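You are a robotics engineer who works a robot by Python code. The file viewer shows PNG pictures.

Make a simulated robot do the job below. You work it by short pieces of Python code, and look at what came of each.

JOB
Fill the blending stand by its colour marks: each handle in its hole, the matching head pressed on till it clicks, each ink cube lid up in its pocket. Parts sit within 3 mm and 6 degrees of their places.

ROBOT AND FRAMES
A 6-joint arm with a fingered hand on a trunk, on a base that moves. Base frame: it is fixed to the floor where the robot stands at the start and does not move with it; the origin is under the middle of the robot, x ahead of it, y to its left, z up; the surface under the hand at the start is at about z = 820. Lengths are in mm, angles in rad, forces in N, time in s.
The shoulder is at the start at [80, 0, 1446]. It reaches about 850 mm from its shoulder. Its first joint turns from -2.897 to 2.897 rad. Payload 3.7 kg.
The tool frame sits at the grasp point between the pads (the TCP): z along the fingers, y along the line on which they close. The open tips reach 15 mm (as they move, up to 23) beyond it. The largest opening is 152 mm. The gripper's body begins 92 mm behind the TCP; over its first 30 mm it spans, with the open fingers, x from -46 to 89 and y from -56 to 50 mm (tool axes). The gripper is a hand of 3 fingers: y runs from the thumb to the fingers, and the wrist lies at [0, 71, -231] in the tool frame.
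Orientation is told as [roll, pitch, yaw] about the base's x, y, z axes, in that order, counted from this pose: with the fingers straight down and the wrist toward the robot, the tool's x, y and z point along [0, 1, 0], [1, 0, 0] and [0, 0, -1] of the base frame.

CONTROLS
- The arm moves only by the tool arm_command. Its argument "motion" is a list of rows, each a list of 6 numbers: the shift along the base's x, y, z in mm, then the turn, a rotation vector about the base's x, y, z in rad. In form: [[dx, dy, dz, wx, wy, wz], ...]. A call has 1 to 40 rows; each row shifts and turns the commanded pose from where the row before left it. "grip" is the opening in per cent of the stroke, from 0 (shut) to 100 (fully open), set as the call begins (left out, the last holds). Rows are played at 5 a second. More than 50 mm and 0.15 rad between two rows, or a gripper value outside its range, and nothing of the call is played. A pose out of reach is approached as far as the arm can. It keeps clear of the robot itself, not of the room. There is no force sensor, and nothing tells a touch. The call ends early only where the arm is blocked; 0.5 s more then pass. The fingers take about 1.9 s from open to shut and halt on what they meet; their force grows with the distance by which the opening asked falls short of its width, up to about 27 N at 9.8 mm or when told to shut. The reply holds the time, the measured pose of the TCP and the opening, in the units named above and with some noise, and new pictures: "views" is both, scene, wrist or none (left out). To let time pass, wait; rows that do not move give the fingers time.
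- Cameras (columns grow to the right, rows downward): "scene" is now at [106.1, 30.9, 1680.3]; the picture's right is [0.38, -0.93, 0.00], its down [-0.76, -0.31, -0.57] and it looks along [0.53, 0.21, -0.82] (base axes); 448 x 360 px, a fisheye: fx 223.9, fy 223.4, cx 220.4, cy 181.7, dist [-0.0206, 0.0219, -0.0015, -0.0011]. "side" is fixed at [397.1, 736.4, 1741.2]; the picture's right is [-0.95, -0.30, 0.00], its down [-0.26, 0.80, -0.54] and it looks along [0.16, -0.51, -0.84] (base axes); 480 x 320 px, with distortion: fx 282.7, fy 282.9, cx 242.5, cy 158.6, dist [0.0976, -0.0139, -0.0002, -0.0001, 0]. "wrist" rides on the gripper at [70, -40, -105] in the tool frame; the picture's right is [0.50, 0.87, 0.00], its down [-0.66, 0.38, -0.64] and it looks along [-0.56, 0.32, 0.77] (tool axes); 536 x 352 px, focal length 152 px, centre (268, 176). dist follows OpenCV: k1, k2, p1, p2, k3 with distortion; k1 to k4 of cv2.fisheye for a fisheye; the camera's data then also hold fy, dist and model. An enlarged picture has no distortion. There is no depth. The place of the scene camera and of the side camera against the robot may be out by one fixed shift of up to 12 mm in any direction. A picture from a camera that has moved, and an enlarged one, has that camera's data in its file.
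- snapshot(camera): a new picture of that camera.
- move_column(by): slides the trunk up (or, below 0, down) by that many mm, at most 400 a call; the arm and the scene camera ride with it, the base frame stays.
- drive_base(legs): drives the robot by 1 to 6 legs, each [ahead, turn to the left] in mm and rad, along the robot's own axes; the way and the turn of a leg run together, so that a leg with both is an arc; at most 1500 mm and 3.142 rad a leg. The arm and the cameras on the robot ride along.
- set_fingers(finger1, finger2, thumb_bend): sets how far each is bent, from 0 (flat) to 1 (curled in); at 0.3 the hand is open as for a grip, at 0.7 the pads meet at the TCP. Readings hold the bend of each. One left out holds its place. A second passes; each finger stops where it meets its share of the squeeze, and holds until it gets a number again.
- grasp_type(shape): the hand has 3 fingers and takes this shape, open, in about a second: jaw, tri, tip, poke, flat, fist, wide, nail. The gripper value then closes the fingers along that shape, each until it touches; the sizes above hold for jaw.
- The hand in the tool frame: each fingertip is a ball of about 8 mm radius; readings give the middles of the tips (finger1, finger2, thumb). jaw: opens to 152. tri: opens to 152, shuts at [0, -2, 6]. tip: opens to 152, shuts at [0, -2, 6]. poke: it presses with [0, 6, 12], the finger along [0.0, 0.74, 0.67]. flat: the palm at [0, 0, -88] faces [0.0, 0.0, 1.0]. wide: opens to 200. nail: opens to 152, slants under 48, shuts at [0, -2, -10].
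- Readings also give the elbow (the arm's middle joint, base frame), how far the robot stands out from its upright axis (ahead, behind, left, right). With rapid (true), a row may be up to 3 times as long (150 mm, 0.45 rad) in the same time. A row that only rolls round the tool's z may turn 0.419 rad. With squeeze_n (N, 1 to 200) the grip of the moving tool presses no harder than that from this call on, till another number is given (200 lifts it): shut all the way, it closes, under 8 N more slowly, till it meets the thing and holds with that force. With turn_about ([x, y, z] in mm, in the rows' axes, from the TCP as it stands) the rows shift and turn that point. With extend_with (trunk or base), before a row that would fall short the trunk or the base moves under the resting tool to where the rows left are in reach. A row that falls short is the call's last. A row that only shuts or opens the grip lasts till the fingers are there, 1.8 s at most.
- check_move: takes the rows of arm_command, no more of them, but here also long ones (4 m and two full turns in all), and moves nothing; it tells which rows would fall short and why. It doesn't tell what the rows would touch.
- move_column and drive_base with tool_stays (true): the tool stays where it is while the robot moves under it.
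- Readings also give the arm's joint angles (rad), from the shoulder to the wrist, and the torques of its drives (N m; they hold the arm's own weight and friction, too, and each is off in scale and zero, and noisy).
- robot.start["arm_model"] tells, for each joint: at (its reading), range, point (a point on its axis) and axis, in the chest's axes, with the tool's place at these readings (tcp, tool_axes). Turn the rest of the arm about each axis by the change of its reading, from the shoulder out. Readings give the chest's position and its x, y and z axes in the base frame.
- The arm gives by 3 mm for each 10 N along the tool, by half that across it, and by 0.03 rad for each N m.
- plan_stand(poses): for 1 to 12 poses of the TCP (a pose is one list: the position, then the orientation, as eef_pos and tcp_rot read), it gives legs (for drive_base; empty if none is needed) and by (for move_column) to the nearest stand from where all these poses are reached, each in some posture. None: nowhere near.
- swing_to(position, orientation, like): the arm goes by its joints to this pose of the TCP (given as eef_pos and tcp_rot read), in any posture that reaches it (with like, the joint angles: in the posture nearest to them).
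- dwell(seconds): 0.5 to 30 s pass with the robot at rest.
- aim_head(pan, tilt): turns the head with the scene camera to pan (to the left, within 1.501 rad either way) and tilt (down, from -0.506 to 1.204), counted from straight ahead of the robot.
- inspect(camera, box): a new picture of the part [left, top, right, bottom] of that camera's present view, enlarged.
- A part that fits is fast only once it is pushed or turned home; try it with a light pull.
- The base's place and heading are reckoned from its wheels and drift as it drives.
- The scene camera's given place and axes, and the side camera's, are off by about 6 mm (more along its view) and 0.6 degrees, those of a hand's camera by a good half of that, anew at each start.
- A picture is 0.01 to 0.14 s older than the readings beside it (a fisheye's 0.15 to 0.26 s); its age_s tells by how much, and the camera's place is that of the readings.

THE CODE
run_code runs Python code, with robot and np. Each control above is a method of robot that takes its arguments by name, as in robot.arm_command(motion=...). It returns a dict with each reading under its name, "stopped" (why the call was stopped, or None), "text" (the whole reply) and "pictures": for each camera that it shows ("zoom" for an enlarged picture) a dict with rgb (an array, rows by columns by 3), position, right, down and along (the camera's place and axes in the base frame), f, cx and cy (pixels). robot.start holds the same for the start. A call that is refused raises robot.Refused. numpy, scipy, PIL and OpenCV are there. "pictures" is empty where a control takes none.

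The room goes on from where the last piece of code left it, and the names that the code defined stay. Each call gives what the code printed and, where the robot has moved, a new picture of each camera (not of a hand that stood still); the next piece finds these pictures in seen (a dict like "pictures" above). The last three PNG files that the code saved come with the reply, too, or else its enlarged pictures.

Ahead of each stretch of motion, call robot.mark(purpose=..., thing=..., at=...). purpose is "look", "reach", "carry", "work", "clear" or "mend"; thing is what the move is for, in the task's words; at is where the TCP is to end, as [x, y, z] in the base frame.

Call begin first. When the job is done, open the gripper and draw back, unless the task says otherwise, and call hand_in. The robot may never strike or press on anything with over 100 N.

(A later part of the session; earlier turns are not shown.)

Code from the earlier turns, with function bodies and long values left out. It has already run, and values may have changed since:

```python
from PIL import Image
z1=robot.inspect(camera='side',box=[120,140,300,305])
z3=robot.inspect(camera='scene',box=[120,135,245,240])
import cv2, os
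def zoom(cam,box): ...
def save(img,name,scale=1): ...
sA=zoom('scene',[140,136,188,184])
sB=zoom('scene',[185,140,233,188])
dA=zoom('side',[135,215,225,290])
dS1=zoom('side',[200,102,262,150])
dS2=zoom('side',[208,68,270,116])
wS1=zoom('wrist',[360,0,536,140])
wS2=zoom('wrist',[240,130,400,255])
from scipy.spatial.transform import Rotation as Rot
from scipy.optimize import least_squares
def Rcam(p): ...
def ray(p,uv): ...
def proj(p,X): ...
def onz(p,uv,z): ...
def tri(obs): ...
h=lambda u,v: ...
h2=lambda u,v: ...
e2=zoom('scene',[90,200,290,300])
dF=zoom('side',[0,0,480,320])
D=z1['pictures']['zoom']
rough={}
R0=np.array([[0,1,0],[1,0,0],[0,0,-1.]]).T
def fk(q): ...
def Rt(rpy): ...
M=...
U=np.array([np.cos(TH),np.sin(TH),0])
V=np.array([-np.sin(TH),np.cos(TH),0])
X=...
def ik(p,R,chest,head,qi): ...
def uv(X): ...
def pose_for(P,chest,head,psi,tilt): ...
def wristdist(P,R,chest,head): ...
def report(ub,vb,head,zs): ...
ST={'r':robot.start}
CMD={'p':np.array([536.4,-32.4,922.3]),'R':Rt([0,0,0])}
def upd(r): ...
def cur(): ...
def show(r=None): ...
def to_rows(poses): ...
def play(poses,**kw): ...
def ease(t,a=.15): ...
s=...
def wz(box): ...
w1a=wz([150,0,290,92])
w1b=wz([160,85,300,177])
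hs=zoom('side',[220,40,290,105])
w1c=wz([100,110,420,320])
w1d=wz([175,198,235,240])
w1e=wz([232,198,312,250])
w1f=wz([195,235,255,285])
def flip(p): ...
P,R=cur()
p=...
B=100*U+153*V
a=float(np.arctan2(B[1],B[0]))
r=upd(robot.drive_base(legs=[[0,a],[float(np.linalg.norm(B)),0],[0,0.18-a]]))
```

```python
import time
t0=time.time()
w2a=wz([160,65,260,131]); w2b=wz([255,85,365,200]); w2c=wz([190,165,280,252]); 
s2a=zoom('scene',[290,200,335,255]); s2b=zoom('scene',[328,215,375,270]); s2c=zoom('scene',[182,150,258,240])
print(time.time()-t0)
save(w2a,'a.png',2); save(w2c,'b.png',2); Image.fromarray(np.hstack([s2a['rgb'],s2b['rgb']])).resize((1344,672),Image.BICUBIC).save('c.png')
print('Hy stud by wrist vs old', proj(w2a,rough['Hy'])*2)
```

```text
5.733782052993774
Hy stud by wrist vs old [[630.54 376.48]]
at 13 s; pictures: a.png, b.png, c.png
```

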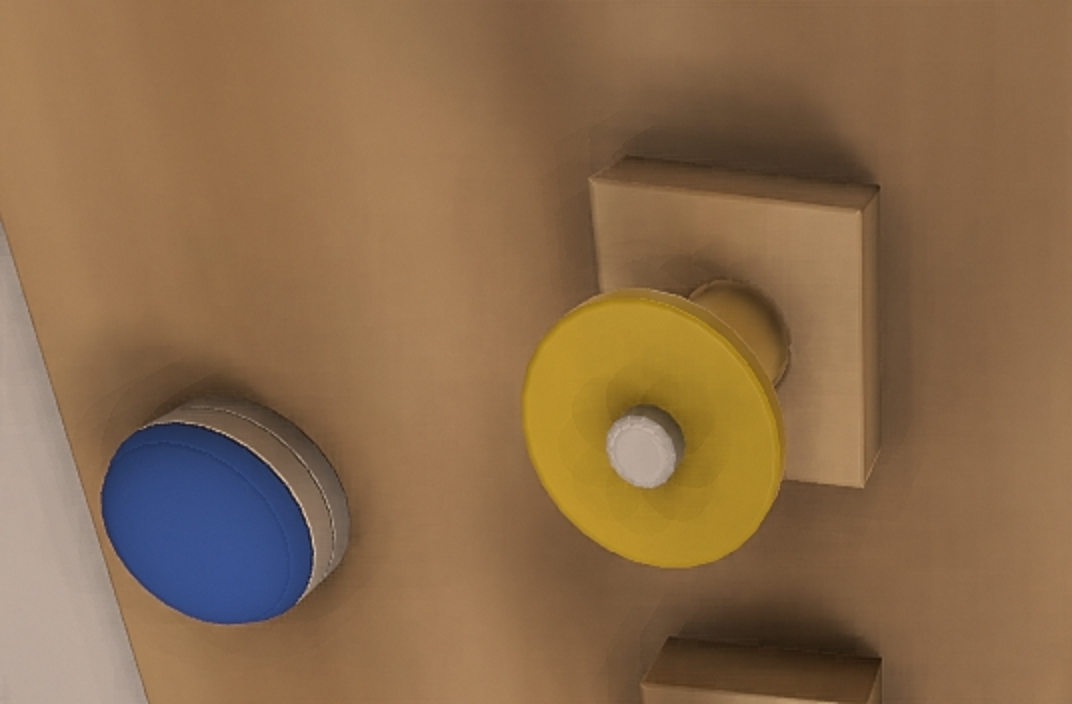

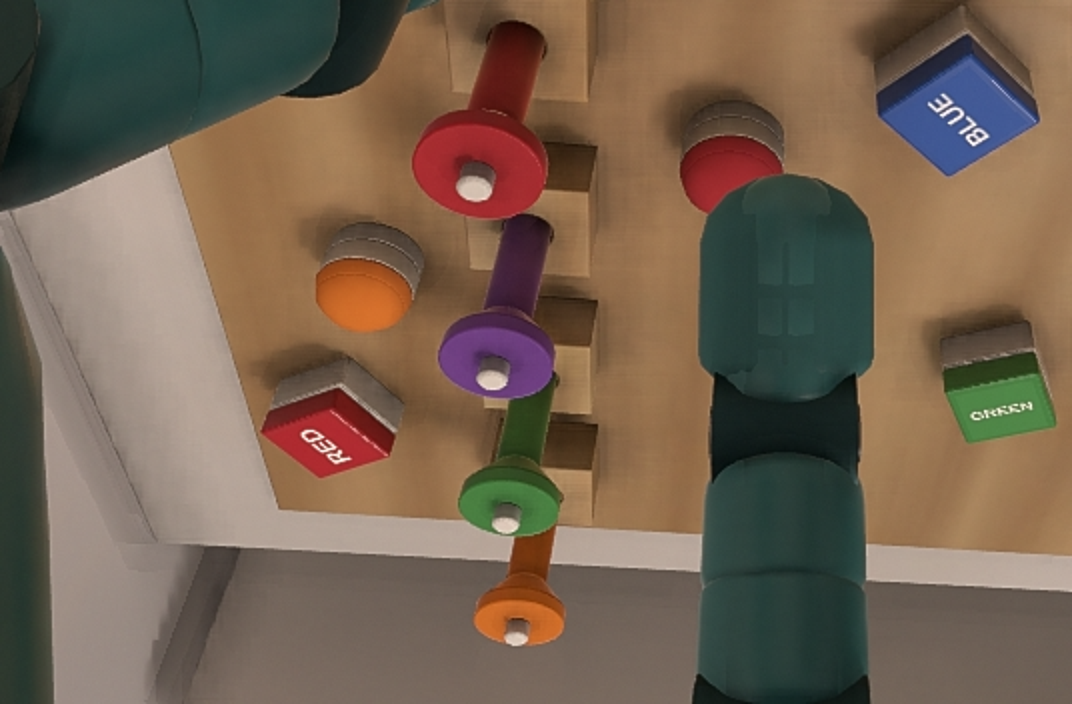

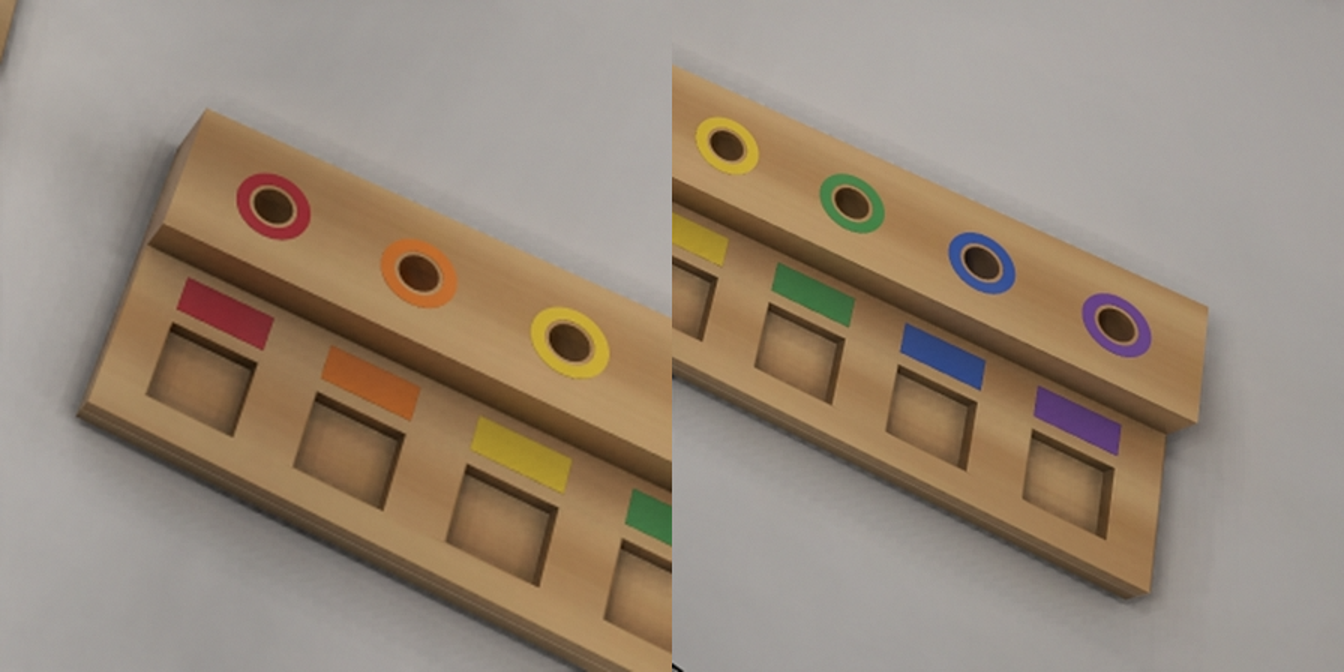

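```python
def tag(p,cam,shot,old,tcp=None,rot=None):
    p['cam']=cam;p['shot']=shot;p['old']=old
    if tcp is not None: p['tcp']=np.array(tcp,float);p['Rt']=Rt(rot)
    return p
for p in (dA,dS1,dS2,D,dF): tag(p,'side','side',False)
for p in (sA,sB,M,e2): tag(p,'scene','s0',True)
for p in (s2a,s2b,s2c): tag(p,'scene','s2',False)
for p in (wS1,wS2): tag(p,'wrist','w0',True,robot.start['eef_pos'],robot.start['tcp_rot'])
for p in (w1a,w1b,w1c,w1d,w1e,w1f): tag(p,'wrist','w1',True)
for p in (w2a,w2b,w2c): tag(p,'wrist','w2',False)
fl=lambda u,v:(535-(u-0.5)/2,351-(v-0.5)/2)
g=lambda u,v:((u+.5)/1.5-.5,(v+.5)/1.5-.5); g2=lambda u,v:((u-672+.5)/1.5-.5,(v+.5)/1.5-.5)
OB={
'hole_r':[(dS1,h(328,348)),(wS1,h(737,521)),(s2a,g(273,206))],
'hole_o':[(dS1,h(384,208)),(s2a,g(419,273))],
'hole_y':[(dS1,h(438,75)),(wS2,h2(832,982)),(s2a,g(570,343))],
'hole_g':[(dS2,h(380,400)),(wS2,h2(665,1112)),(w1a,h(311,368)),(s2b,g2(852,203))],
'hole_b':[(dS2,h(429,278)),(wS2,h2(537,1213)),(s2b,g2(982,263))],
'hole_p':[(dS2,h(476,161)),(wS2,h2(435,1293)),(s2b,g2(1117,325))],
'pr_fr':[(dS1,h(522,389)),(wS1,h(412,441)),(s2a,g(257,361))],
'pr_nr':[(dS1,h(629,410)),(wS1,h(307,352)),(s2a,g(233,437))],
'pr_nl':[(dS1,h(600,497)),(wS1,h(482,143)),(s2a,g(146,396))],
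'pr_fl':[(dS1,h(492,473)),(wS1,h(587,260)),(s2a,g(173,322))],
'mr_fr':[(dS1,h(456,372)),(wS1,h(470,494)),(s2a,g(274,317))],
'mr_nr':[(dS1,h(502,381)),(wS1,h(428,458)),(s2a,g(263,350))],
'mr_nl':[(dS1,h(471,468)),(wS1,h(608,277)),(s2a,g(177,310))],
'mr_fl':[(dS1,h(423,459)),(wS1,h(650,323)),(s2a,g(188,278))],
'top_fl':[(dS1,h(198,418)),(wS1,h(1044,420)),(s2a,g(207,109))],
'top_nl':[(dS1,h(385,460)),(wS1,h(911,230)),(s2a,g(158,226))],
'top_fr':[(dS2,h(421,76)),(wS2,h2(443,1351)),(s2b,g2(1208,306))],
'top_nr':[(dS2,h(585,108)),(wS2,h2(319,1317)),(s2b,g2(1197,423))],
'mg_fr':[(dS2,h(500,429)),(wS2,h2(516,1061)),(w1a,h(542,252)),(s2b,g2(855,298))],
'mg_nr':[(dS2,h(542,437)),(wS2,h2(478,1045)),(w1a,h(634,259)),(s2b,g2(849,327))],
'mg_nl':[(dS2,h(513,514)),(wS2,h2(557,967)),(w1a,h(650,513)),(s2b,g2(771,291))],
'mg_fl':[(dS2,h(470,505)),(wS2,h2(595,987)),(w1a,h(566,506)),(s2b,g2(779,262))],
'pg_fr':[(dS2,h(561,443)),(wS2,h2(463,1036)),(w1a,h(669,264))],
'pg_nr':[(wS2,h2(370,997)),(w1a,h(875,280)),(s2b,g2(832,405))],
'pg_nl':[(wS2,h2(439,915)),(w1a,h(866,526)),(s2b,g2(754,368))],
'pg_fl':[(dS2,h(534,517)),(wS2,h2(535,956)),(w1a,h(682,513))],
'stud_y':[(sB,h(675,387)),(w1d,fl(544,171)),(w2a,h(642,452))],
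'stud_b':[(sB,h(452,349)),(w1f,fl(701,577))],
'stud_r':[(sB,h(232,314)),(w1f,fl(602,417)),(w2c,h(474,187))],
'stud_p':[(sA,h(723,351)),(w1f,fl(520,285)),(w2c,h(492,379))],
'stud_g':[(sA,h(509,316)),(dA,h(410,151)),(w1f,fl(453,174)),(w2c,h(506,522))],
'stud_o':[(sA,h(299,281)),(dA,h(353,356)),(w1f,fl(395,80)),(w2c,h(516,637))],
'by_fr':[(w1d,fl(583,544)),(w2a,h(589,178)),(sB,h(739,462))],
'by_nr':[(w1d,fl(358,555)),(w2a,h(860,211)),(sB,h(721,545))],
'by_nl':[(w1d,fl(294,412)),(w2a,h(864,488)),(sB,h(604,531))],
'by_nr0':[(w1d,fl(327,650)),(w2a,h(880,185)),(sB,h(715,583))],
'by_fr0':[(w1d,fl(544,641)),(w2a,h(626,156))],
'mat_fl':[(sA,h(324,179)),(dA,h(50,524)),(w1f,fl(661,285)),(w2c,h(279,509))],
}
def se3(p,x,pre):  # corrected camera from parameters
    pass
shots=['w0','w1','w2','s0','s2']
names=list(OB)
def camcorr(p,C):
    R=Rcam(p); o=np.array(p['position'],float)
    d=C[p['cam']]
    o=o+R@d[:3]; R=R@Rot.from_rotvec(d[3:]).as_matrix()
    if p['shot'] in C and p['shot']!='side':
        n=C[p['shot']]; o=o+n[:3]; R=Rot.from_rotvec(n[3:]).as_matrix()@R
    if p['old']:
        b=C['base']; Q=Rot.from_rotvec([0,0,b[2]]).as_matrix(); o=Q@o+np.r_[b[:2],0]; R=Q@R
    return o,R
def unpack(x):
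    C={'wrist':x[0:6],'side':x[6:12],'scene':x[12:18],'base':x[18:21]}
    for i,s in enumerate(shots): C[s]=x[21+6*i:27+6*i]
    return C,x[21+6*len(shots):].reshape(-1,3)
sig=np.r_[[3]*3,[.006]*3,[9]*3,[.012]*3,[8]*3,[.012]*3,[6,6,.015],([.5]*3+[.002]*3)*len(shots)]
def res(x):
    C,X=unpack(x); out=[x[:len(sig)]/sig]; cache={}
    for n,Xn in zip(names,X):
        for p,uv_ in OB[n]:
            if p['shot'] not in cache: cache[p['shot']]=camcorr(p,C)
            o,R=cache[p['shot']]; c=(Xn-o)@R
            out.append((np.array([c[0]/c[2]*p['f']+p['cx'],c[1]/c[2]*p['f']+p['cy']])-uv_)/0.7)
    return np.concatenate(out)
x0=np.r_[np.zeros(len(sig)),np.concatenate([tri(OB[n])[0] for n in names])]
s=least_squares(res,x0,loss='soft_l1',x_scale=np.r_[sig,np.ones(3*len(names))])
C,X=unpack(s.x); cov=np.linalg.inv(s.jac.T@s.jac); sd=np.sqrt(np.diag(cov))
np.set_printoptions(precision=4)
for k,v in C.items(): print(k,v)
print(sd[:21]); np.set_printoptions(precision=2)
print('rms',np.sqrt(np.mean(s.fun[len(sig):]**2))*.7, np.abs(s.fun[len(sig):]).max()*.7)
PX=dict(zip(names,X))
for n,Xn,e in zip(names,X,sd[len(sig):].reshape(-1,3)): print(n,Xn,e)
```

```text
Traceback (most recent call last):
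  File "code22", line 7, in <module>
    for p in (sA,sB,M,e2): tag(p,'scene','s0',True)
                           ~~~^^^^^^^^^^^^^^^^^^^^^
  File "code22", line 3, in tag
    p['cam']=cam;p['shot']=shot;p['old']=old
    ~^^^^^^^
IndexError: only integers, slices (`:`), ellipsis (`...`), numpy.newaxis (`None`) and integer or boolean arrays are valid indices
at 13 s; pictures: none, as the robot has not moved
```

```python
sM=z3['pictures']['zoom']; dM=z1['pictures']['zoom']
for p in (sA,sB,sM,e2): tag(p,'scene','s0',True)
for p in (s2a,s2b,s2c): tag(p,'scene','s2',False)
for p in (wS1,wS2): tag(p,'wrist','w0',True,robot.start['eef_pos'],robot.start['tcp_rot'])
for p in (w1a,w1b,w1c,w1d,w1e,w1f): tag(p,'wrist','w1',True)
for p in (w2a,w2b,w2c): tag(p,'wrist','w2',False)
fl=lambda u,v:(535-(u-0.5)/2,351-(v-0.5)/2)
g=lambda u,v:((u+.5)/1.5-.5,(v+.5)/1.5-.5); g2=lambda u,v:((u-672+.5)/1.5-.5,(v+.5)/1.5-.5)
OB={
'hole_r':[(dS1,h(328,348)),(wS1,h(737,521)),(s2a,g(273,206))],
'hole_o':[(dS1,h(384,208)),(s2a,g(419,273))],
'hole_y':[(dS1,h(438,75)),(wS2,h2(832,982)),(s2a,g(570,343))],
'hole_g':[(dS2,h(380,400)),(wS2,h2(665,1112)),(w1a,h(311,368)),(s2b,g2(852,203))],
'hole_b':[(dS2,h(429,278)),(wS2,h2(537,1213)),(s2b,g2(982,263))],
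'hole_p':[(dS2,h(476,161)),(wS2,h2(435,1293)),(s2b,g2(1117,325))],
'pr_fr':[(dS1,h(522,389)),(wS1,h(412,441)),(s2a,g(257,361))],
'pr_nr':[(dS1,h(629,410)),(wS1,h(307,352)),(s2a,g(233,437))],
'pr_nl':[(dS1,h(600,497)),(wS1,h(482,143)),(s2a,g(146,396))],
'pr_fl':[(dS1,h(492,473)),(wS1,h(587,260)),(s2a,g(173,322))],
'mr_fr':[(dS1,h(456,372)),(wS1,h(470,494)),(s2a,g(274,317))],
'mr_nr':[(dS1,h(502,381)),(wS1,h(428,458)),(s2a,g(263,350))],
'mr_nl':[(dS1,h(471,468)),(wS1,h(608,277)),(s2a,g(177,310))],
'mr_fl':[(dS1,h(423,459)),(wS1,h(650,323)),(s2a,g(188,278))],
'top_fl':[(dS1,h(198,418)),(wS1,h(1044,420)),(s2a,g(207,109))],
'top_nl':[(dS1,h(385,460)),(wS1,h(911,230)),(s2a,g(158,226))],
'top_fr':[(dS2,h(421,76)),(wS2,h2(443,1351)),(s2b,g2(1208,306))],
'top_nr':[(dS2,h(585,108)),(wS2,h2(319,1317)),(s2b,g2(1197,423))],
'mg_fr':[(dS2,h(500,429)),(wS2,h2(516,1061)),(w1a,h(542,252)),(s2b,g2(855,298))],
'mg_nr':[(dS2,h(542,437)),(wS2,h2(478,1045)),(w1a,h(634,259)),(s2b,g2(849,327))],
'mg_nl':[(dS2,h(513,514)),(wS2,h2(557,967)),(w1a,h(650,513)),(s2b,g2(771,291))],
'mg_fl':[(dS2,h(470,505)),(wS2,h2(595,987)),(w1a,h(566,506)),(s2b,g2(779,262))],
'pg_fr':[(dS2,h(561,443)),(wS2,h2(463,1036)),(w1a,h(669,264))],
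'pg_nr':[(wS2,h2(370,997)),(w1a,h(875,280)),(s2b,g2(832,405))],
'pg_nl':[(wS2,h2(439,915)),(w1a,h(866,526)),(s2b,g2(754,368))],
'pg_fl':[(dS2,h(534,517)),(wS2,h2(535,956)),(w1a,h(682,513))],
'stud_y':[(sB,h(675,387)),(w1d,fl(544,171)),(w2a,h(642,452))],
'stud_b':[(sB,h(452,349)),(w1f,fl(701,577))],
'stud_r':[(sB,h(232,314)),(w1f,fl(602,417)),(w2c,h(474,187))],
'stud_p':[(sA,h(723,351)),(w1f,fl(520,285)),(w2c,h(492,379))],
'stud_g':[(sA,h(509,316)),(dA,h(410,151)),(w1f,fl(453,174)),(w2c,h(506,522))],
'stud_o':[(sA,h(299,281)),(dA,h(353,356)),(w1f,fl(395,80)),(w2c,h(516,637))],
'by_fr':[(w1d,fl(583,544)),(w2a,h(589,178)),(sB,h(739,462))],
'by_nr':[(w1d,fl(358,555)),(w2a,h(860,211)),(sB,h(721,545))],
'by_nl':[(w1d,fl(294,412)),(w2a,h(864,488)),(sB,h(604,531))],
'by_nr0':[(w1d,fl(327,650)),(w2a,h(880,185)),(sB,h(715,583))],
'by_fr0':[(w1d,fl(544,641)),(w2a,h(626,156))],
'mat_fl':[(sA,h(324,179)),(dA,h(50,524)),(w1f,fl(661,285)),(w2c,h(279,509))],
}
shots=['w0','w1','w2','s0','s2']
names=list(OB)
def camcorr(p,C):
    R=Rcam(p); o=np.array(p['position'],float)
    d=C[p['cam']]
    o=o+R@d[:3]; R=R@Rot.from_rotvec(d[3:]).as_matrix()
    if p['shot'] in C and p['shot']!='side':
        n=C[p['shot']]; o=o+n[:3]; R=Rot.from_rotvec(n[3:]).as_matrix()@R
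    if p['old']:
        b=C['base']; Q=Rot.from_rotvec([0,0,b[2]]).as_matrix(); o=Q@o+np.r_[b[:2],0]; R=Q@R
    return o,R
def unpack(x):
    C={'wrist':x[0:6],'side':x[6:12],'scene':x[12:18],'base':x[18:21]}
    for i,s in enumerate(shots): C[s]=x[21+6*i:27+6*i]
    return C,x[21+6*len(shots):].reshape(-1,3)
sig=np.r_[[3]*3,[.006]*3,[9]*3,[.012]*3,[8]*3,[.012]*3,[6,6,.015],([.5]*3+[.002]*3)*len(shots)]
def res(x):
    C,X=unpack(x); out=[x[:len(sig)]/sig]; cache={}
    for n,Xn in zip(names,X):
        for p,uv_ in OB[n]:
            if p['shot'] not in cache: cache[p['shot']]=camcorr(p,C)
            o,R=cache[p['shot']]; c=(Xn-o)@R
            out.append((np.array([c[0]/c[2]*p['f']+p['cx'],c[1]/c[2]*p['f']+p['cy']])-uv_)/0.7)
    return np.concatenate(out)
x0=np.r_[np.zeros(len(sig)),np.concatenate([tri(OB[n])[0] for n in names])]
s=least_squares(res,x0,x_scale=np.r_[sig,np.ones(3*len(names))])
C,X=unpack(s.x); cov=np.linalg.inv(s.jac.T@s.jac); sd=np.sqrt(np.diag(cov))
np.set_printoptions(precision=4)
for k,v in C.items(): print(k,v)
print(sd[:21]); np.set_printoptions(precision=2)
print('rms',np.sqrt(np.mean(s.fun[len(sig):]**2))*.7, np.abs(s.fun[len(sig):]).max()*.7)
PX=dict(zip(names,X))
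for n,Xn,e in zip(names,X,sd[len(sig):].reshape(-1,3)): print(n,Xn,e)
```

```text
wrist [ 0.7798  2.6     2.888   0.004   0.004  -0.0004]
side [ 1.6384  6.484  -3.9162  0.0018  0.0019 -0.0047]
scene [-6.2449 -7.4515  0.2836 -0.0049  0.0035  0.0024]
base [-2.4171  3.0297  0.0037]
w0 [ 0.0284 -0.078   0.0525  0.     -0.0003  0.0004]
w1 [-0.0192  0.0738 -0.2823 -0.0013  0.0003 -0.0004]
w2 [-0.009  -0.0552  0.2147  0.0008 -0.0001  0.0003]
s0 [-0.0259  0.0253 -0.0295 -0.0005  0.0009 -0.0001]
s2 [ 0.0377  0.0134  0.0452  0.0005 -0.0007 -0.    ]
[0.8334 2.0084 2.1557 0.0026 0.0037 0.004  4.2901 4.3738 5.8938 0.0037 0.0041 0.0047 3.5794 3.7634 4.9118 0.0037 0.0038 0.0041 1.5568 2.3977 0.0023]
rms 0.40917085355842836 2.7606608325443887
hole_r [689.52 104.81 866.66] [1.24 1.53 3.54]
hole_o [692.52  48.67 866.17] [1.49 1.88 3.67]
hole_y [694.87  -7.02 866.23] [1.67 2.17 3.6 ]
hole_g [697.51 -62.7  865.91] [1.86 2.53 3.62]
hole_b [ 700.18 -118.33  865.99] [2.15 2.96 3.71]
hole_p [ 702.72 -174.04  866.04] [2.4  3.38 3.77]
pr_fr [636.82  85.81 845.53] [1.21 1.59 3.63]
pr_nr [603.43  83.95 846.09] [1.21 1.59 3.62]
pr_nl [601.67 117.06 846.3 ] [1.1  1.42 3.59]
pr_fl [634.77 118.52 846.21] [1.1  1.43 3.6 ]
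mr_fr [657.34  86.25 846.07] [1.23 1.6  3.63]
mr_nr [642.6   85.51 846.04] [1.22 1.59 3.63]
mr_nl [640.62 119.09 846.58] [1.1  1.43 3.6 ]
mr_fl [655.55 119.94 846.29] [1.12 1.44 3.61]
top_fl [716.42 140.55 866.7 ] [1.22 1.42 3.55]
top_nl [659.9  138.2  865.97] [1.07 1.35 3.52]
top_fr [ 732.92 -206.85  866.12] [2.63 3.67 3.83]
top_nr [ 676.49 -209.88  865.59] [2.5  3.63 3.79]
mg_fr [664.51 -80.82 846.58] [1.87 2.63 3.73]
mg_nr [649.93 -81.5  846.57] [1.85 2.63 3.72]
mg_nl [648.66 -47.73 846.09] [1.71 2.43 3.71]
mg_fl [663.38 -47.34 846.26] [1.73 2.43 3.71]
pg_fr [644.26 -81.55 845.72] [1.84 2.64 3.72]
pg_nr [610.91 -83.03 846.18] [1.82 2.65 3.72]
pg_nl [609.48 -49.97 846.15] [1.68 2.45 3.73]
pg_fl [642.61 -48.45 845.17] [1.7  2.44 3.71]
stud_y [720.47 272.69 907.38] [1.06 0.86 3.56]
stud_b [708.3  341.18 907.53] [1.13 1.13 3.59]
stud_r [696.24 409.71 907.37] [1.2  1.36 3.63]
stud_p [684.07 478.42 907.52] [1.39 1.75 3.68]
stud_g [671.97 547.17 907.44] [1.62 2.11 3.73]
stud_o [659.81 615.64 907.8 ] [1.88 2.56 3.81]
by_fr [741.02 258.33 854.13] [1.2  0.96 3.8 ]
by_nr [706.09 252.   854.43] [1.02 0.89 3.8 ]
by_nl [699.64 287.45 854.3 ] [1.01 0.89 3.81]
by_nr0 [705.99 251.95 835.37] [1.04 0.91 3.89]
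by_fr0 [741.08 258.43 834.7 ] [1.22 1.   3.9 ]
mat_fl [757.71 687.95 834.13] [2.43 3.19 4.28]
at 13 s; pictures: none, as the robot has not moved
```

```python
from PIL import ImageDraw
TC=np.array([70,-40,-105.]); 
al=np.array([-70,40,105.])  # nominal axes from the start picture
RC=R0.T@Rcam(robot.start['pictures']['wrist']); print(RC.round(4))
allR=[p['Rt'].T@Rcam(p) for p in (wS1,w1a,w2a)]; allT=[p['Rt'].T@(np.array(p['position'])-p['tcp']) for p in (wS1,w1a,w2a)]
for a_,b_ in zip(allR,allT): print(a_.round(4).tolist(),b_)
f1=wz([192,122,252,176]); f2=wz([286,122,346,176]); f3=wz([238,178,294,226])
for p in (f1,f2,f3): tag(p,'wrist','w2',False)
def toolcam(d):
    R=RCn@Rot.from_rotvec(d[3:]).as_matrix(); return TC+RCn@d[:3],R
r_=np.array([0.5,np.sqrt(.75),0]); hz=np.array([-np.sqrt(.75),.5,0]); ang=np.radians(40)
al=hz*np.sin(ang)+np.array([0,0,1])*np.cos(ang); RCn=np.array([r_,np.cross(al,r_),al]).T; print(RCn.round(4))
def ball_outline(p,o,R,c,r,n=60):
    v=c-o; D_=np.linalg.norm(v); v/=D_; a=np.cross(v,[0,0,1.]); a/=np.linalg.norm(a); b=np.cross(v,a); s_=r/D_
    t=np.linspace(0,2*np.pi,n); d=v*np.sqrt(1-s_*s_)+s_*(np.outer(np.cos(t),a)+np.outer(np.sin(t),b)); c_=d@R
    return np.c_[c_[:,0]/c_[:,2]*p['f']+p['cx'],c_[:,1]/c_[:,2]*p['f']+p['cy']]
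def draw(p,curves,sc=2):
    im=Image.fromarray(p['rgb']).resize((p['rgb'].shape[1]*sc,p['rgb'].shape[0]*sc),Image.BICUBIC); d=ImageDraw.Draw(im)
    for pts,col in curves:
        q=(np.asarray(pts)+.5)*sc-.5
        if len(q)==1: d.ellipse([q[0,0]-2,q[0,1]-2,q[0,0]+2,q[0,1]+2],fill=col)
        else: d.line([tuple(a) for a in q],fill=col,width=1)
    return im
tips=np.array(ST['r']['fingertips']); tips0=np.array(robot.start['fingertips'])
def ov(p,tp):
    cs=[]
    for d,col in ((np.zeros(6),'red'),(C['wrist'],'yellow')):
        o,R=toolcam(d)
        for c in tp: cs.append((ball_outline(p,o,R,c,8),col))
    return draw(p,cs,1)
def grid(ims,cols=2):
    w,h_=ims[0].size; G=Image.new('RGB',(w*cols,h_*((len(ims)+cols-1)//cols)))
    for i,m in enumerate(ims): G.paste(m,(w*(i%cols),h_*(i//cols)))
    return G
G=grid([ov(f1,tips),ov(f2,tips),ov(f3,tips),ov(wS1,tips0),ov(wS2,tips0),ov(robot.start['pictures']['wrist'],tips0)]); G.save('a.png')
```

```text
[[ 0.5  -0.66 -0.56]
 [ 0.87  0.38  0.32]
 [ 0.   -0.64  0.77]]
[[0.5012, -0.6631, -0.5559], [0.8653, 0.3833, 0.323], [-0.0011, -0.6429, 0.7659]] [  70.26  -39.68 -105.43]
[[0.5, -0.6626, -0.5576], [0.866, 0.381, 0.3238], [-0.0021, -0.6448, 0.7643]] [  69.32  -39.32 -105.27]
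[[0.5012, -0.6621, -0.5571], [0.8653, 0.3843, 0.3217], [0.0011, -0.6433, 0.7656]] [  69.14  -40.17 -105.87]
[[ 0.5  -0.66 -0.56]
 [ 0.87  0.38  0.32]
 [ 0.   -0.64  0.77]]
at 13 s; pictures: a.png
```

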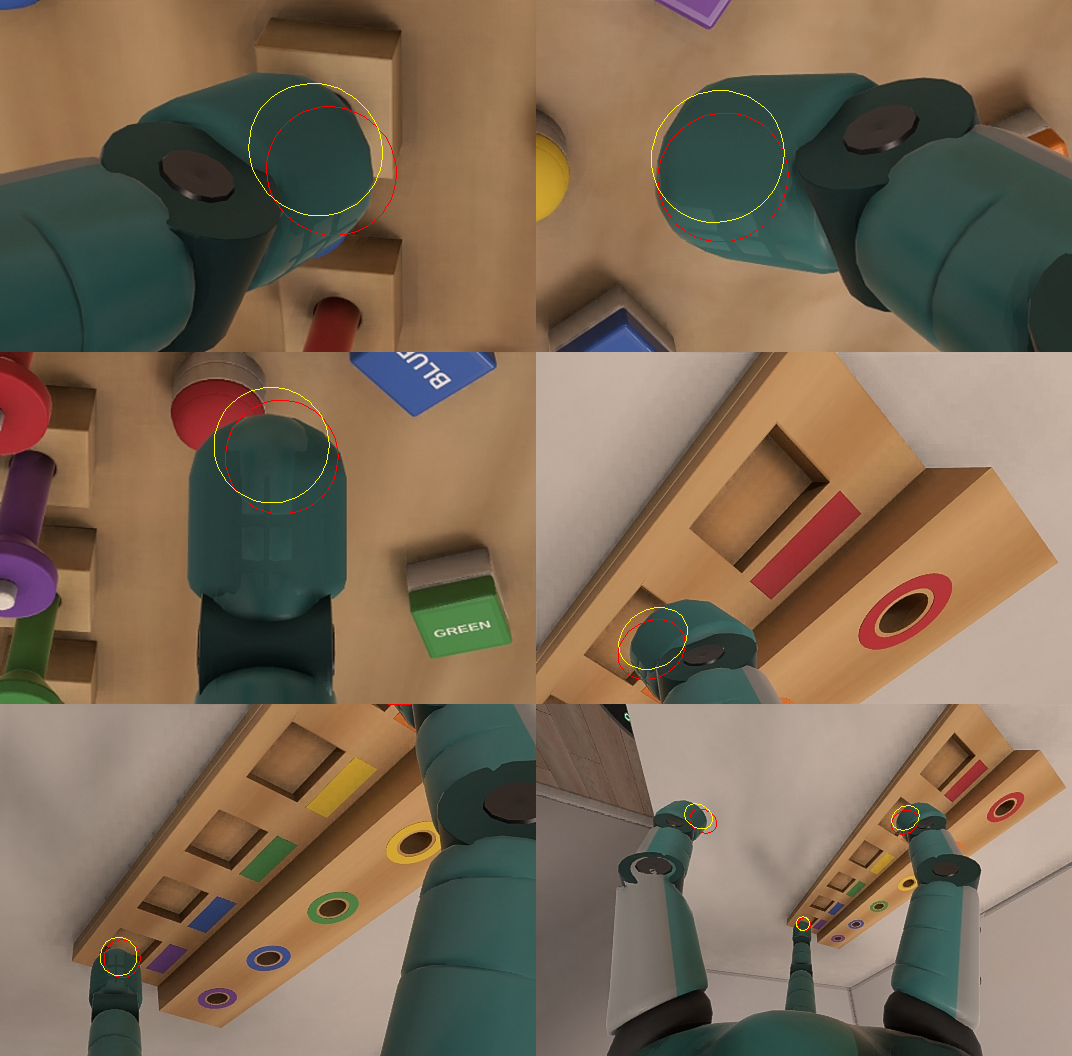

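```python
def cal(p,C_=None):
    o,R=camcorr(p,C_ or C); q=dict(p); q['position']=o; q['right'],q['down'],q['along']=R[:,0],R[:,1],R[:,2]; return q
def axis_pt(p,uv_,xy):
    # radius, height of the point where this ray passes nearest a vertical axis
    o,d=ray(p,uv_); t=((np.array(xy)-o[:2])@d[:2])/(d[:2]@d[:2]); X=o+d*t; return np.linalg.norm(X[:2]-xy),X[2]
def front_z(p,uv_,xy,r):
    o,d=ray(p,uv_); a=d[:2]@d[:2]; b=2*(o[:2]-xy)@d[:2]; c=((o[:2]-xy)**2).sum()-r*r; t=(-b-np.sqrt(b*b-4*a*c))/(2*a); return (o+d*t)[2]
W=cal(w1d); xy=PX['stud_y'][:2]
print('disc r',axis_pt(W,fl(419,212),xy),axis_pt(W,fl(641,218),xy))
print('stem r',axis_pt(W,fl(418,400),xy),axis_pt(W,fl(510,420),xy))
print('stud r',axis_pt(W,fl(510,186),xy),axis_pt(W,fl(571,192),xy))
for n,p_,r_ in [('disc top',(528,265),15),('disc bot',(520,294),15),('cone end',(505,316),7),('stud base',(534,218),4)]: print(n,front_z(W,fl(*p_),xy,r_))
Db=tri([(W,fl(843,322)),(cal(w2a),h(203,525))])[0]; print('Db',Db)
xy=Db[:2]; print('head r',axis_pt(W,fl(713,402),xy),axis_pt(W,fl(903,428),xy))
for n,p_ in [('bot',(808,473)),('line',(815,443)),('col',(828,400)),('band',(835,370))]: print(n,front_z(W,fl(*p_),xy,14.5))
A=cal(w1a); zt=866.0
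pts=[onz(A,h(*p_),zt) for p_ in [(262,352),(360,388),(298,307),(326,430)]]; c_=np.mean(pts,0); print('hole r',[np.linalg.norm(a-c_) for a in pts])
pts=[onz(A,h(*p_),zt) for p_ in [(217,330),(402,402),(280,249),(338,480)]]; c_=np.mean(pts,0); print('ring r',[np.linalg.norm(a-c_) for a in pts])
E=cal(w1e)
for zz in (856,858,860):
    pts=[onz(E,fl(*p_),zz) for p_ in [(150,328),(266,281),(349,341),(229,394)]]; print(zz,np.mean(pts,0),[round(np.linalg.norm(pts[i]-pts[i-1]),1) for i in range(4)])
print(tri([(E,fl(249,335)),(cal(sM),(284,273)),(cal(dM),(323,95))]))
```

```text
disc r (np.float64(14.712214613498984), np.float64(897.506241281527)) (np.float64(14.58994176819453), np.float64(904.0975937710799))
stem r (np.float64(6.366950008918694), np.float64(866.9665153527641)) (np.float64(7.486732372472908), np.float64(867.4826069842582))
stud r (np.float64(3.7414126078923258), np.float64(904.1657303110431)) (np.float64(4.440100795264801), np.float64(905.2972905866966))
disc top 901.5933992836927
disc bot 896.9946524462446
cone end 888.288603822458
stud base 902.4216930566774
Db [792.64 318.91 856.77]
head r (np.float64(13.934269886551181), np.float64(835.8969098181256)) (np.float64(15.629119127014574), np.float64(841.8802170352612))
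bot 836.772331182144
line 842.7052116694235
col 851.0182815476805
band 856.564590796922
hole r [np.float64(7.392708885021509), np.float64(7.244055694235331), np.float64(7.406070556630111), np.float64(7.395789006464279)]
ring r [np.float64(13.75635603090454), np.float64(13.827752959088144), np.float64(13.65832937670784), np.float64(14.083185978063083)]
856 [490.69 310.48 856.  ] [np.float64(31.6), np.float64(29.8), np.float64(31.1), np.float64(30.7)]
858 [491.61 307.41 858.  ] [np.float64(31.4), np.float64(29.6), np.float64(30.9), np.float64(30.5)]
860 [492.53 304.35 860.  ] [np.float64(31.1), np.float64(29.4), np.float64(30.6), np.float64(30.2)]
(array([491.61, 309.29, 856.72]), [0.5, 0.9, 0.7])
at 13 s; pictures: none, as the robot has not moved
```

```python
robot.mark(purpose='reach',thing='yellow handle',at=[720,273,904])
r=upd(robot.move_column(by=-270,tool_stays=True)); print(r['text'])
```

```text
time: 17.6
eef_pos: [659.1, 277.7, 1001.5]
tcp_rot: [0.001, 0.0, 2.893]
finger_gap: 51.5
shape: tri
bend: [0.57, 0.57, 0.56]
fingertips: [[29.2, 17.3, 5.5], [-29.7, 17.4, 5.7], [0.1, -34.1, 6.2]]
joint angles: [-0.065, 0.984, 0.0, 1.67, -0.337, -1.995, -2.897]
joint torques: [0.57, 15.63, -1.47, 3.99, -0.28, 0.48, 0.1]
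elbow: [444.6, 258.6, 1015.3]
trunk travel left (down, up): [-536.0, 304.0]
robot x, y, heading: [69.6, 173.1, 0.175]
stands out: [674.0, 268.0, 304.0, 304.0]
chest position: [68.1, 170.4, 1175.6]
chest axes: [[0.9842, 0.1773, -0.0002], [-0.1773, 0.9842, 0.0], [0.0002, 0.0, 1.0]]
head pan, tilt: [0.386, 0.963]
at 18 s; pictures: scene, wrist, side
```

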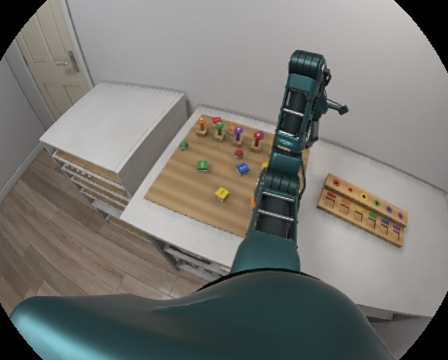

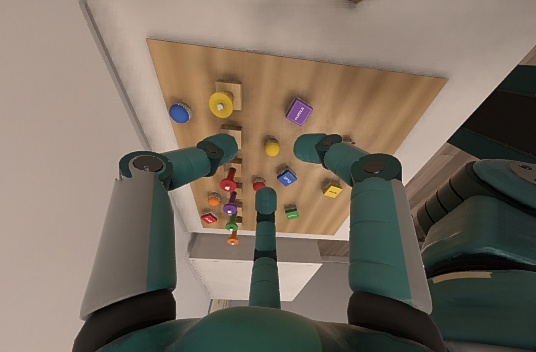

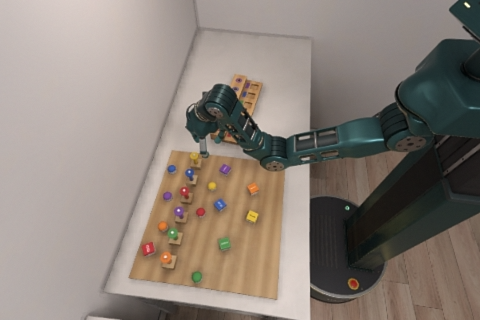

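```python
s3a=tag(zoom('scene',[312,168,368,228]),'scene','s3',False); s3b=tag(zoom('scene',[355,190,412,250]),'scene','s3',False); s3c=tag(zoom('scene',[176,108,272,206]),'scene','s3',False)
w3a=tag(wz([160,65,260,131]),'wrist','w3',False); w3b=tag(wz([255,85,365,200]),'wrist','w3',False)
from scipy.spatial.transform import Slerp
def plan(way,Rend=None,vmax=42,acc=11,blend=35,rspan=(0.0,1.0),vend=None,wmax=0.12,start=None):
    p0,Rs=start or (CMD['p'],CMD['R']); Rend=Rs if Rend is None else Rend
    P=[np.array(p0,float)]+[np.array(w,float) for w in way]
    pts=[P[0]]
    bl=blend if hasattr(blend,'__len__') else [blend]*len(P)
    for i in range(1,len(P)-1):
        a,b,c=P[i-1],P[i],P[i+1]; la,lc=np.linalg.norm(b-a),np.linalg.norm(c-b)
        ra=min(bl[i-1],la*(0.5 if i>1 else 0.95)); rc=min(bl[i-1],lc*(0.5 if i<len(P)-2 else 0.95))
        s_=b+(a-b)/la*ra; e_=b+(c-b)/lc*rc
        for t in np.linspace(0,1,25): pts.append((1-t)**2*s_+2*t*(1-t)*b+t*t*e_)
    pts.append(P[-1]); pts=np.array(pts)
    L=np.r_[0,np.cumsum(np.linalg.norm(np.diff(pts,axis=0),axis=1))]; tot=L[-1]
    rv=Rot.from_matrix(Rend@Rs.T).as_rotvec(); ang=np.linalg.norm(rv)
    if ang>1e-3 and tot>1e-6: vmax=min(vmax,wmax*tot*(rspan[1]-rspan[0])/ang/1.5)
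    S=np.linspace(0,tot,600); dec=vend or acc
    v=np.minimum(vmax,np.minimum(np.sqrt(2*acc*(S+.2)),np.sqrt(2*dec*(tot-S+.2))))
    T=np.r_[0,np.cumsum(np.diff(S)/((v[1:]+v[:-1])/2))]; n=max(1,int(np.ceil(T[-1])))
    out=[]
    for k in range(1,n+1):
        s_=np.interp(T[-1]*k/n,T,S) if tot>1e-6 else 0
        p=np.array([np.interp(s_,L,pts[:,j]) for j in range(3)]) if tot>1e-6 else P[-1]
        t=np.clip((s_/tot-rspan[0])/(rspan[1]-rspan[0]),0,1) if tot>1e-6 else 1; t=t*t*(3-2*t)
        out.append((p,Rot.from_rotvec(rv*t).as_matrix()@Rs))
    return out
def audit(poses,verbose=False):
    r=ST['r']; chest=np.array(r['chest position']); ax=np.array(r['chest axes'])[0]; head=np.arctan2(ax[1],ax[0]); q=np.array(r['joint angles']); Q=[];E=[];EZ=[]
    for P,R in poses:
        q,e=ik(P,R,chest,head,q); Q.append(q);E.append(e); EZ.append(wristdist(P,R,chest,head)[1])
        if verbose: print(P,q,round(e,1))
    Q=np.array(Q)
    print('rows',len(poses),'ik err',round(max(E),1),'elbow min',Q[:,3].min().round(2),'q6 min',Q[:,5].min().round(2),'q7',Q[:,6].min().round(2),'elbow z',round(min(EZ)))
    return max(E)<0.5
def go(poses,check=True,**kw):
    if check:
        ok=audit(poses); t=robot.check_move(motion=to_rows(poses))['text'].split('\n')[0]
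        if 'every row is in reach' not in t: print('NOT PLAYED:',t); return None
    return play(poses,**kw)
CMD['p'],CMD['R']=cur()
Hy=PX['stud_y'][:2]
ps=plan([[Hy[0],Hy[1],950],[Hy[0],Hy[1],920]],Rt([0,0,np.radians(163)]),vend=6)
r=go(ps); show()
w4a=tag(wz([205,110,335,215]),'wrist','w4',False); save(w4a,'a.png',2)
```

```text
rows 7 ik err 0.0 elbow min 1.34 q6 min -1.97 q7 -2.89 elbow z 1005
t 19.4 stopped None pos [719.9 273.  919.2] rot [-0.007, 0.001, 2.845] gap 51.5 
 tips [[29.2, 17.3, 5.5], [-29.7, 17.4, 5.7], [0.1, -34.1, 6.2]] 
 q [-0.031, 0.942, 0.0, 1.346, -0.316, -1.651, -2.761] elbow [437.8, 248.0, 1004.2] chest [68.1, 170.5, 1175.7] 
 tq [0.7, 16.6, -1.58, 5.83, -0.34, 0.46, 0.01] | cmd-meas [ 0.57 -0.31  0.8 ] [-6.  3. -0.]
at 19 s; pictures: scene, wrist, side, a.png
```

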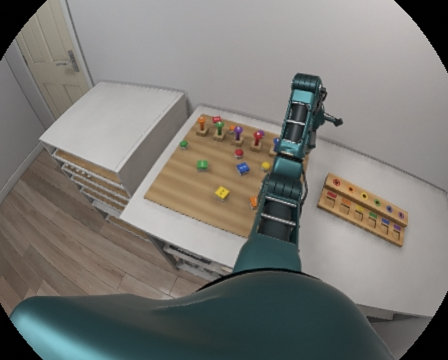

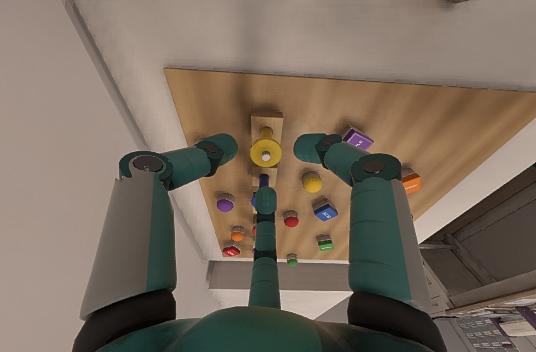

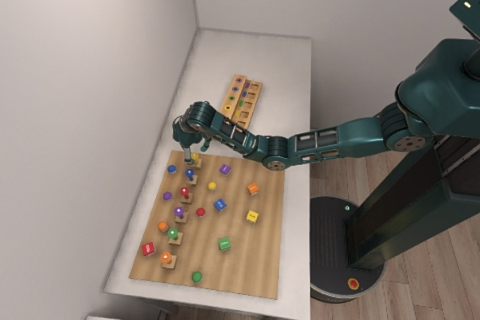

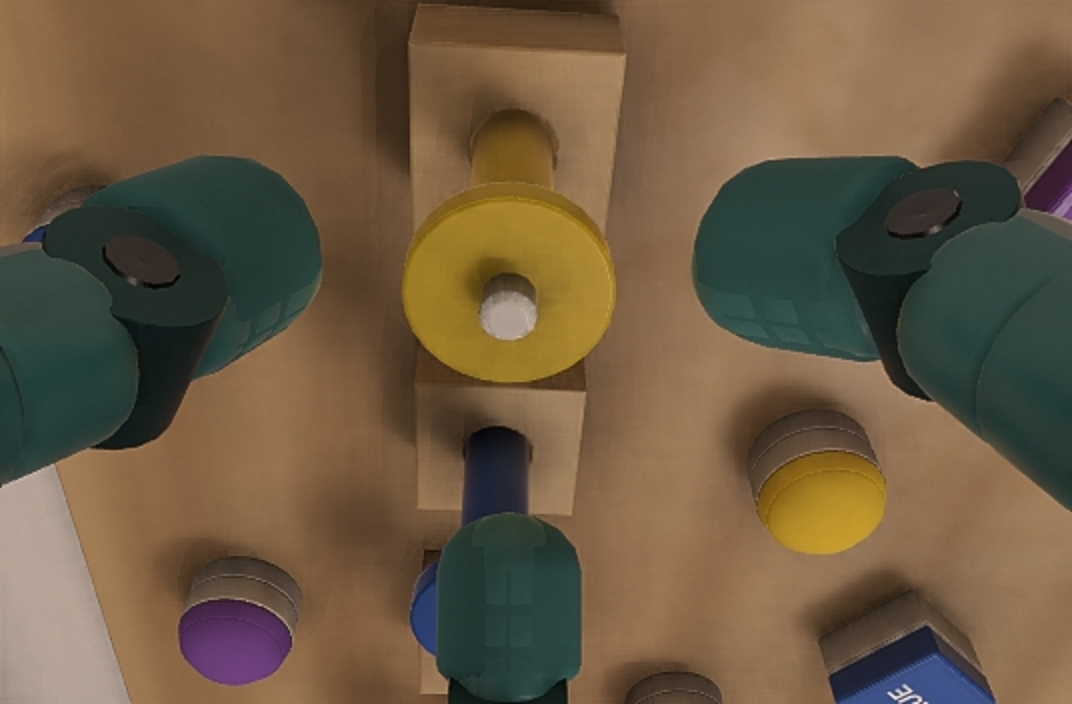

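```python
from scipy.spatial import ConvexHull
from scipy.ndimage import map_coordinates, gaussian_filter
TT=np.linspace(0,2*np.pi,72,endpoint=False)
def circ(r,z): return np.c_[r*np.cos(TT),r*np.sin(TT),np.full(len(TT),z)]
def rev(*rz): return np.vstack([circ(r,z) for r,z in rz])
def hullof(uv_):
    return uv_[ConvexHull(uv_).vertices]
def sdist(poly,q):
    e=np.roll(poly,-1,0)-poly; n=np.c_[e[:,1],-e[:,0]]; n/=np.linalg.norm(n,axis=1)[:,None]+1e-12
    return (q@n.T-(poly*n).sum(1)).max(1)
def hsv(c):
    a=cv2.cvtColor(np.clip(c,0,255).astype(np.float32).reshape(-1,1,3)/255,cv2.COLOR_RGB2HSV).reshape(-1,3); return a[:,0],a[:,1],a[:,2]
def iscol(c,k):
    H,S,V_=hsv(c)
    if k=='r': return ((H>335)|(H<10))&(S>.5)
    if k=='o': return (H>12)&(H<32)&(S>.7)&(V_>.3)
    if k=='y': return (H>35)&(H<60)&(S>.6)
    if k=='g': return (H>85)&(H<152)&(S>.3)
    if k=='b': return (H>200)&(H<245)&(S>.3)
    if k=='p': return (H>255)&(H<320)&(S>.3)
    if k=='w': return (S<.36)&(V_>.22)&((H<60)|(H>330))
    if k=='finger': return ((H>140)&(H<200))|(V_<.14)
    if k=='wood': return (H>15)&(H<42)&(S>.3)&(S<.72)&(V_>.35)
    if k=='dark': return V_<.48
    if k=='any': return np.ones(len(H),bool)
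def samp(p,pts):
    if 'sm' not in p: p['sm']=[gaussian_filter(p['rgb'][:,:,i].astype(np.float32),0.7) for i in range(3)]
    return np.stack([map_coordinates(p['sm'][i],[pts[...,1],pts[...,0]],order=1,mode='nearest') for i in range(3)],-1)
def find_edges(p,poly,inside,outside=None,rng=5,others=(),step=3,thr=4):
    cl=np.vstack([poly,poly[:1]]); L=np.r_[0,np.cumsum(np.linalg.norm(np.diff(cl,axis=0),axis=1))]
    s_=np.arange(0,L[-1],step); q=np.c_[np.interp(s_,L,cl[:,0]),np.interp(s_,L,cl[:,1])]
    i=np.clip(np.searchsorted(L,s_,side='right')-1,0,len(poly)-1); e=cl[i+1]-cl[i]; n=np.c_[e[:,1],-e[:,0]]; n/=np.linalg.norm(n,axis=1)[:,None]
    Hh,Ww=p['rgb'].shape[:2]; ok=(q[:,0]>rng+3)&(q[:,0]<Ww-rng-4)&(q[:,1]>rng+3)&(q[:,1]<Hh-rng-4)
    for o in others: ok&=sdist(o,q)>2.5
    q,n=q[ok],n[ok]
    if len(q)==0: return np.zeros((0,2))
    ts=np.arange(-rng-3,rng+3.01,.25); c=samp(p,q[:,None]+n[:,None]*ts[None,:,None])
    gr=np.linalg.norm(c[:,4:]-c[:,:-4],axis=2); tm=ts[2:-2]   # per px
    ci=iscol(c.reshape(-1,3),inside).reshape(len(q),-1); fi=iscol(c.reshape(-1,3),'finger').reshape(len(q),-1)
    co=(~ci&~fi) if outside is None else iscol(c.reshape(-1,3),outside).reshape(len(q),-1)&~fi
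    k=10; val=np.zeros(gr.shape,bool); val[:,k-2:gr.shape[1]-k+2]=ci[:,:-2*k]&co[:,2*k:]
    sc=gr*val; j=sc.argmax(1); out=[]
    for a,b in enumerate(j):
        if sc[a,b]<thr or b<3 or b>gr.shape[1]-4 or gr[a,b]<max(gr[a,b-1],gr[a,b+1]): continue
        y0,y1,y2=gr[a,b-2],gr[a,b],gr[a,b+2]; d=0.5*(y0-y2)/(y0-2*y1+y2-1e-9)*.5
        out.append(q[a]+n[a]*(tm[b]+np.clip(d,-.5,.5)))
    return np.array(out).reshape(-1,2)
def fitmodel(pics,model,x0,sig0,rngs=(8,4,2.5),verbose=True,free=None):
    # model(x) -> list of (points3d, inside, outside, [indices of occluding prims])
    x0=np.array(x0,float); sig0=np.array(sig0,float); x=x0.copy()
    for rg in rngs:
        prim=model(x); E=[]
        for pi,p in enumerate(pics):
            hs=[hullof(proj(p,m[0])) for m in prim]
            for k,m in enumerate(prim):
                if m[1] is None: continue
                e=find_edges(p,hs[k],m[1],m[2],rg,[hs[j] for j in m[3]])
                if len(e)>2: E.append((pi,k,e))
        def f(x):
            prim=model(x); return np.concatenate([(x-x0)/sig0]+[sdist(hullof(proj(pics[pi],prim[k][0])),e)/1.0 for pi,k,e in E])
        n0=len(x0)
        def rho(z):
            o=np.vstack([0.36*np.log1p(z/.36),1/(1+z/.36),-1/(.36*(1+z/.36)**2)]); o[:,:n0]=np.vstack([z[:n0],np.ones(n0),np.zeros(n0)]); return o
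        s=least_squares(f,x,loss='soft_l1' if rg>4.5 else rho,x_scale=np.minimum(sig0,1),diff_step=None,max_nfev=40); x=s.x
    rs=s.fun[n0:]
    info={'E':E,'med':float(np.median(np.abs(rs))) if len(rs) else 9,'n':[(k,len(e)) for pi,k,e in E],'prim':model(x),'sd':np.sqrt(np.diag(np.linalg.pinv(s.jac.T@s.jac)))}
    if verbose: print('fit',np.round(x,2),'med px',round(info['med'],2),info['n'])
    return x,info
def showfit(pics,info,pi=0,sc=2):
    p=pics[pi]; cs=[]
    for m in info['prim']:
        hh=hullof(proj(p,m[0])); cs.append((np.vstack([hh,hh[:1]]),'cyan'))
    im=draw(p,cs,sc); d=ImageDraw.Draw(im)
    for i,k,e in info['E']:
        if i==pi:
            for a in (e+.5)*sc-.5: d.ellipse([a[0]-1,a[1]-1,a[0]+1,a[1]+1],fill='magenta')
    return im
def place(pts,pos,tx,ty): return pts@Rot.from_rotvec([tx,ty,0]).as_matrix().T+np.array(pos)
w4b=tag(wz([236,118,296,178]),'wrist','w4',False)
def hm(x,c='y'):
    rd,td,rs,hs_,rst=x[5:10]; T=lambda a:place(a,x[:3],x[3]/100,x[4]/100)
    return [(T(rev((rd-.5,0),(rd,-.5),(rd,-td+.5),(rd-.5,-td))),c,None,[1,3]),(T(rev((rs,-td),(rs,-47))),c,None,[0,3]),(T(rev((rst,0),(rst,hs_-1.2),(rst-1,hs_))),'w',c,[]),(T(rev((rd-2.5,-td),(rs,-13))),None,None,[])]
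pics=[cal(w4b),cal(w2a),cal(w3a),cal(w1d)]
for i in range(4):
    x,info=fitmodel([pics[i]],hm,[*Hy,901,0,0,14.7,5,6.7,6.5,4],[3,3,3,1,1,.02,1,1,1,1])
    if i==0: showfit([pics[0]],info).save('a.png')
    if i==3: showfit([pics[3]],info).save('b.png')
x,info=fitmodel(pics[:3],hm,[*Hy,901,0,0,14.7,5,6.7,6.5,4],[3,3,3,1,1,1,1,1,1,1])
```

```text
fit [721.58 271.27 902.8    0.91   0.17  14.7    5.34   6.1    5.79   3.86] med px 0.2 [(0, 166), (1, 11), (2, 32)]
fit [720.26 272.01 904.78   0.39   0.07  14.7    5.86   6.52   5.93   3.81] med px 0.21 [(0, 121), (1, 3), (2, 24)]
fit [719.64 271.26 904.56   0.38   0.04  14.7    5.71   6.4    5.96   3.8 ] med px 0.19 [(0, 121), (1, 3), (2, 24)]
fit [720.35 272.2  903.01   0.13   0.6   14.7    6.06   6.76   5.8    3.76] med px 0.26 [(0, 68), (1, 67), (2, 12)]
fit [721.11 273.59 898.99   1.19   0.36  15.15   5.5    7.     6.04   3.94] med px 0.55 [(0, 164), (1, 18), (2, 31), (0, 120), (1, 4), (2, 24), (0, 120), (1, 4), (2, 26)]
at 19 s; pictures: a.png, b.png
```

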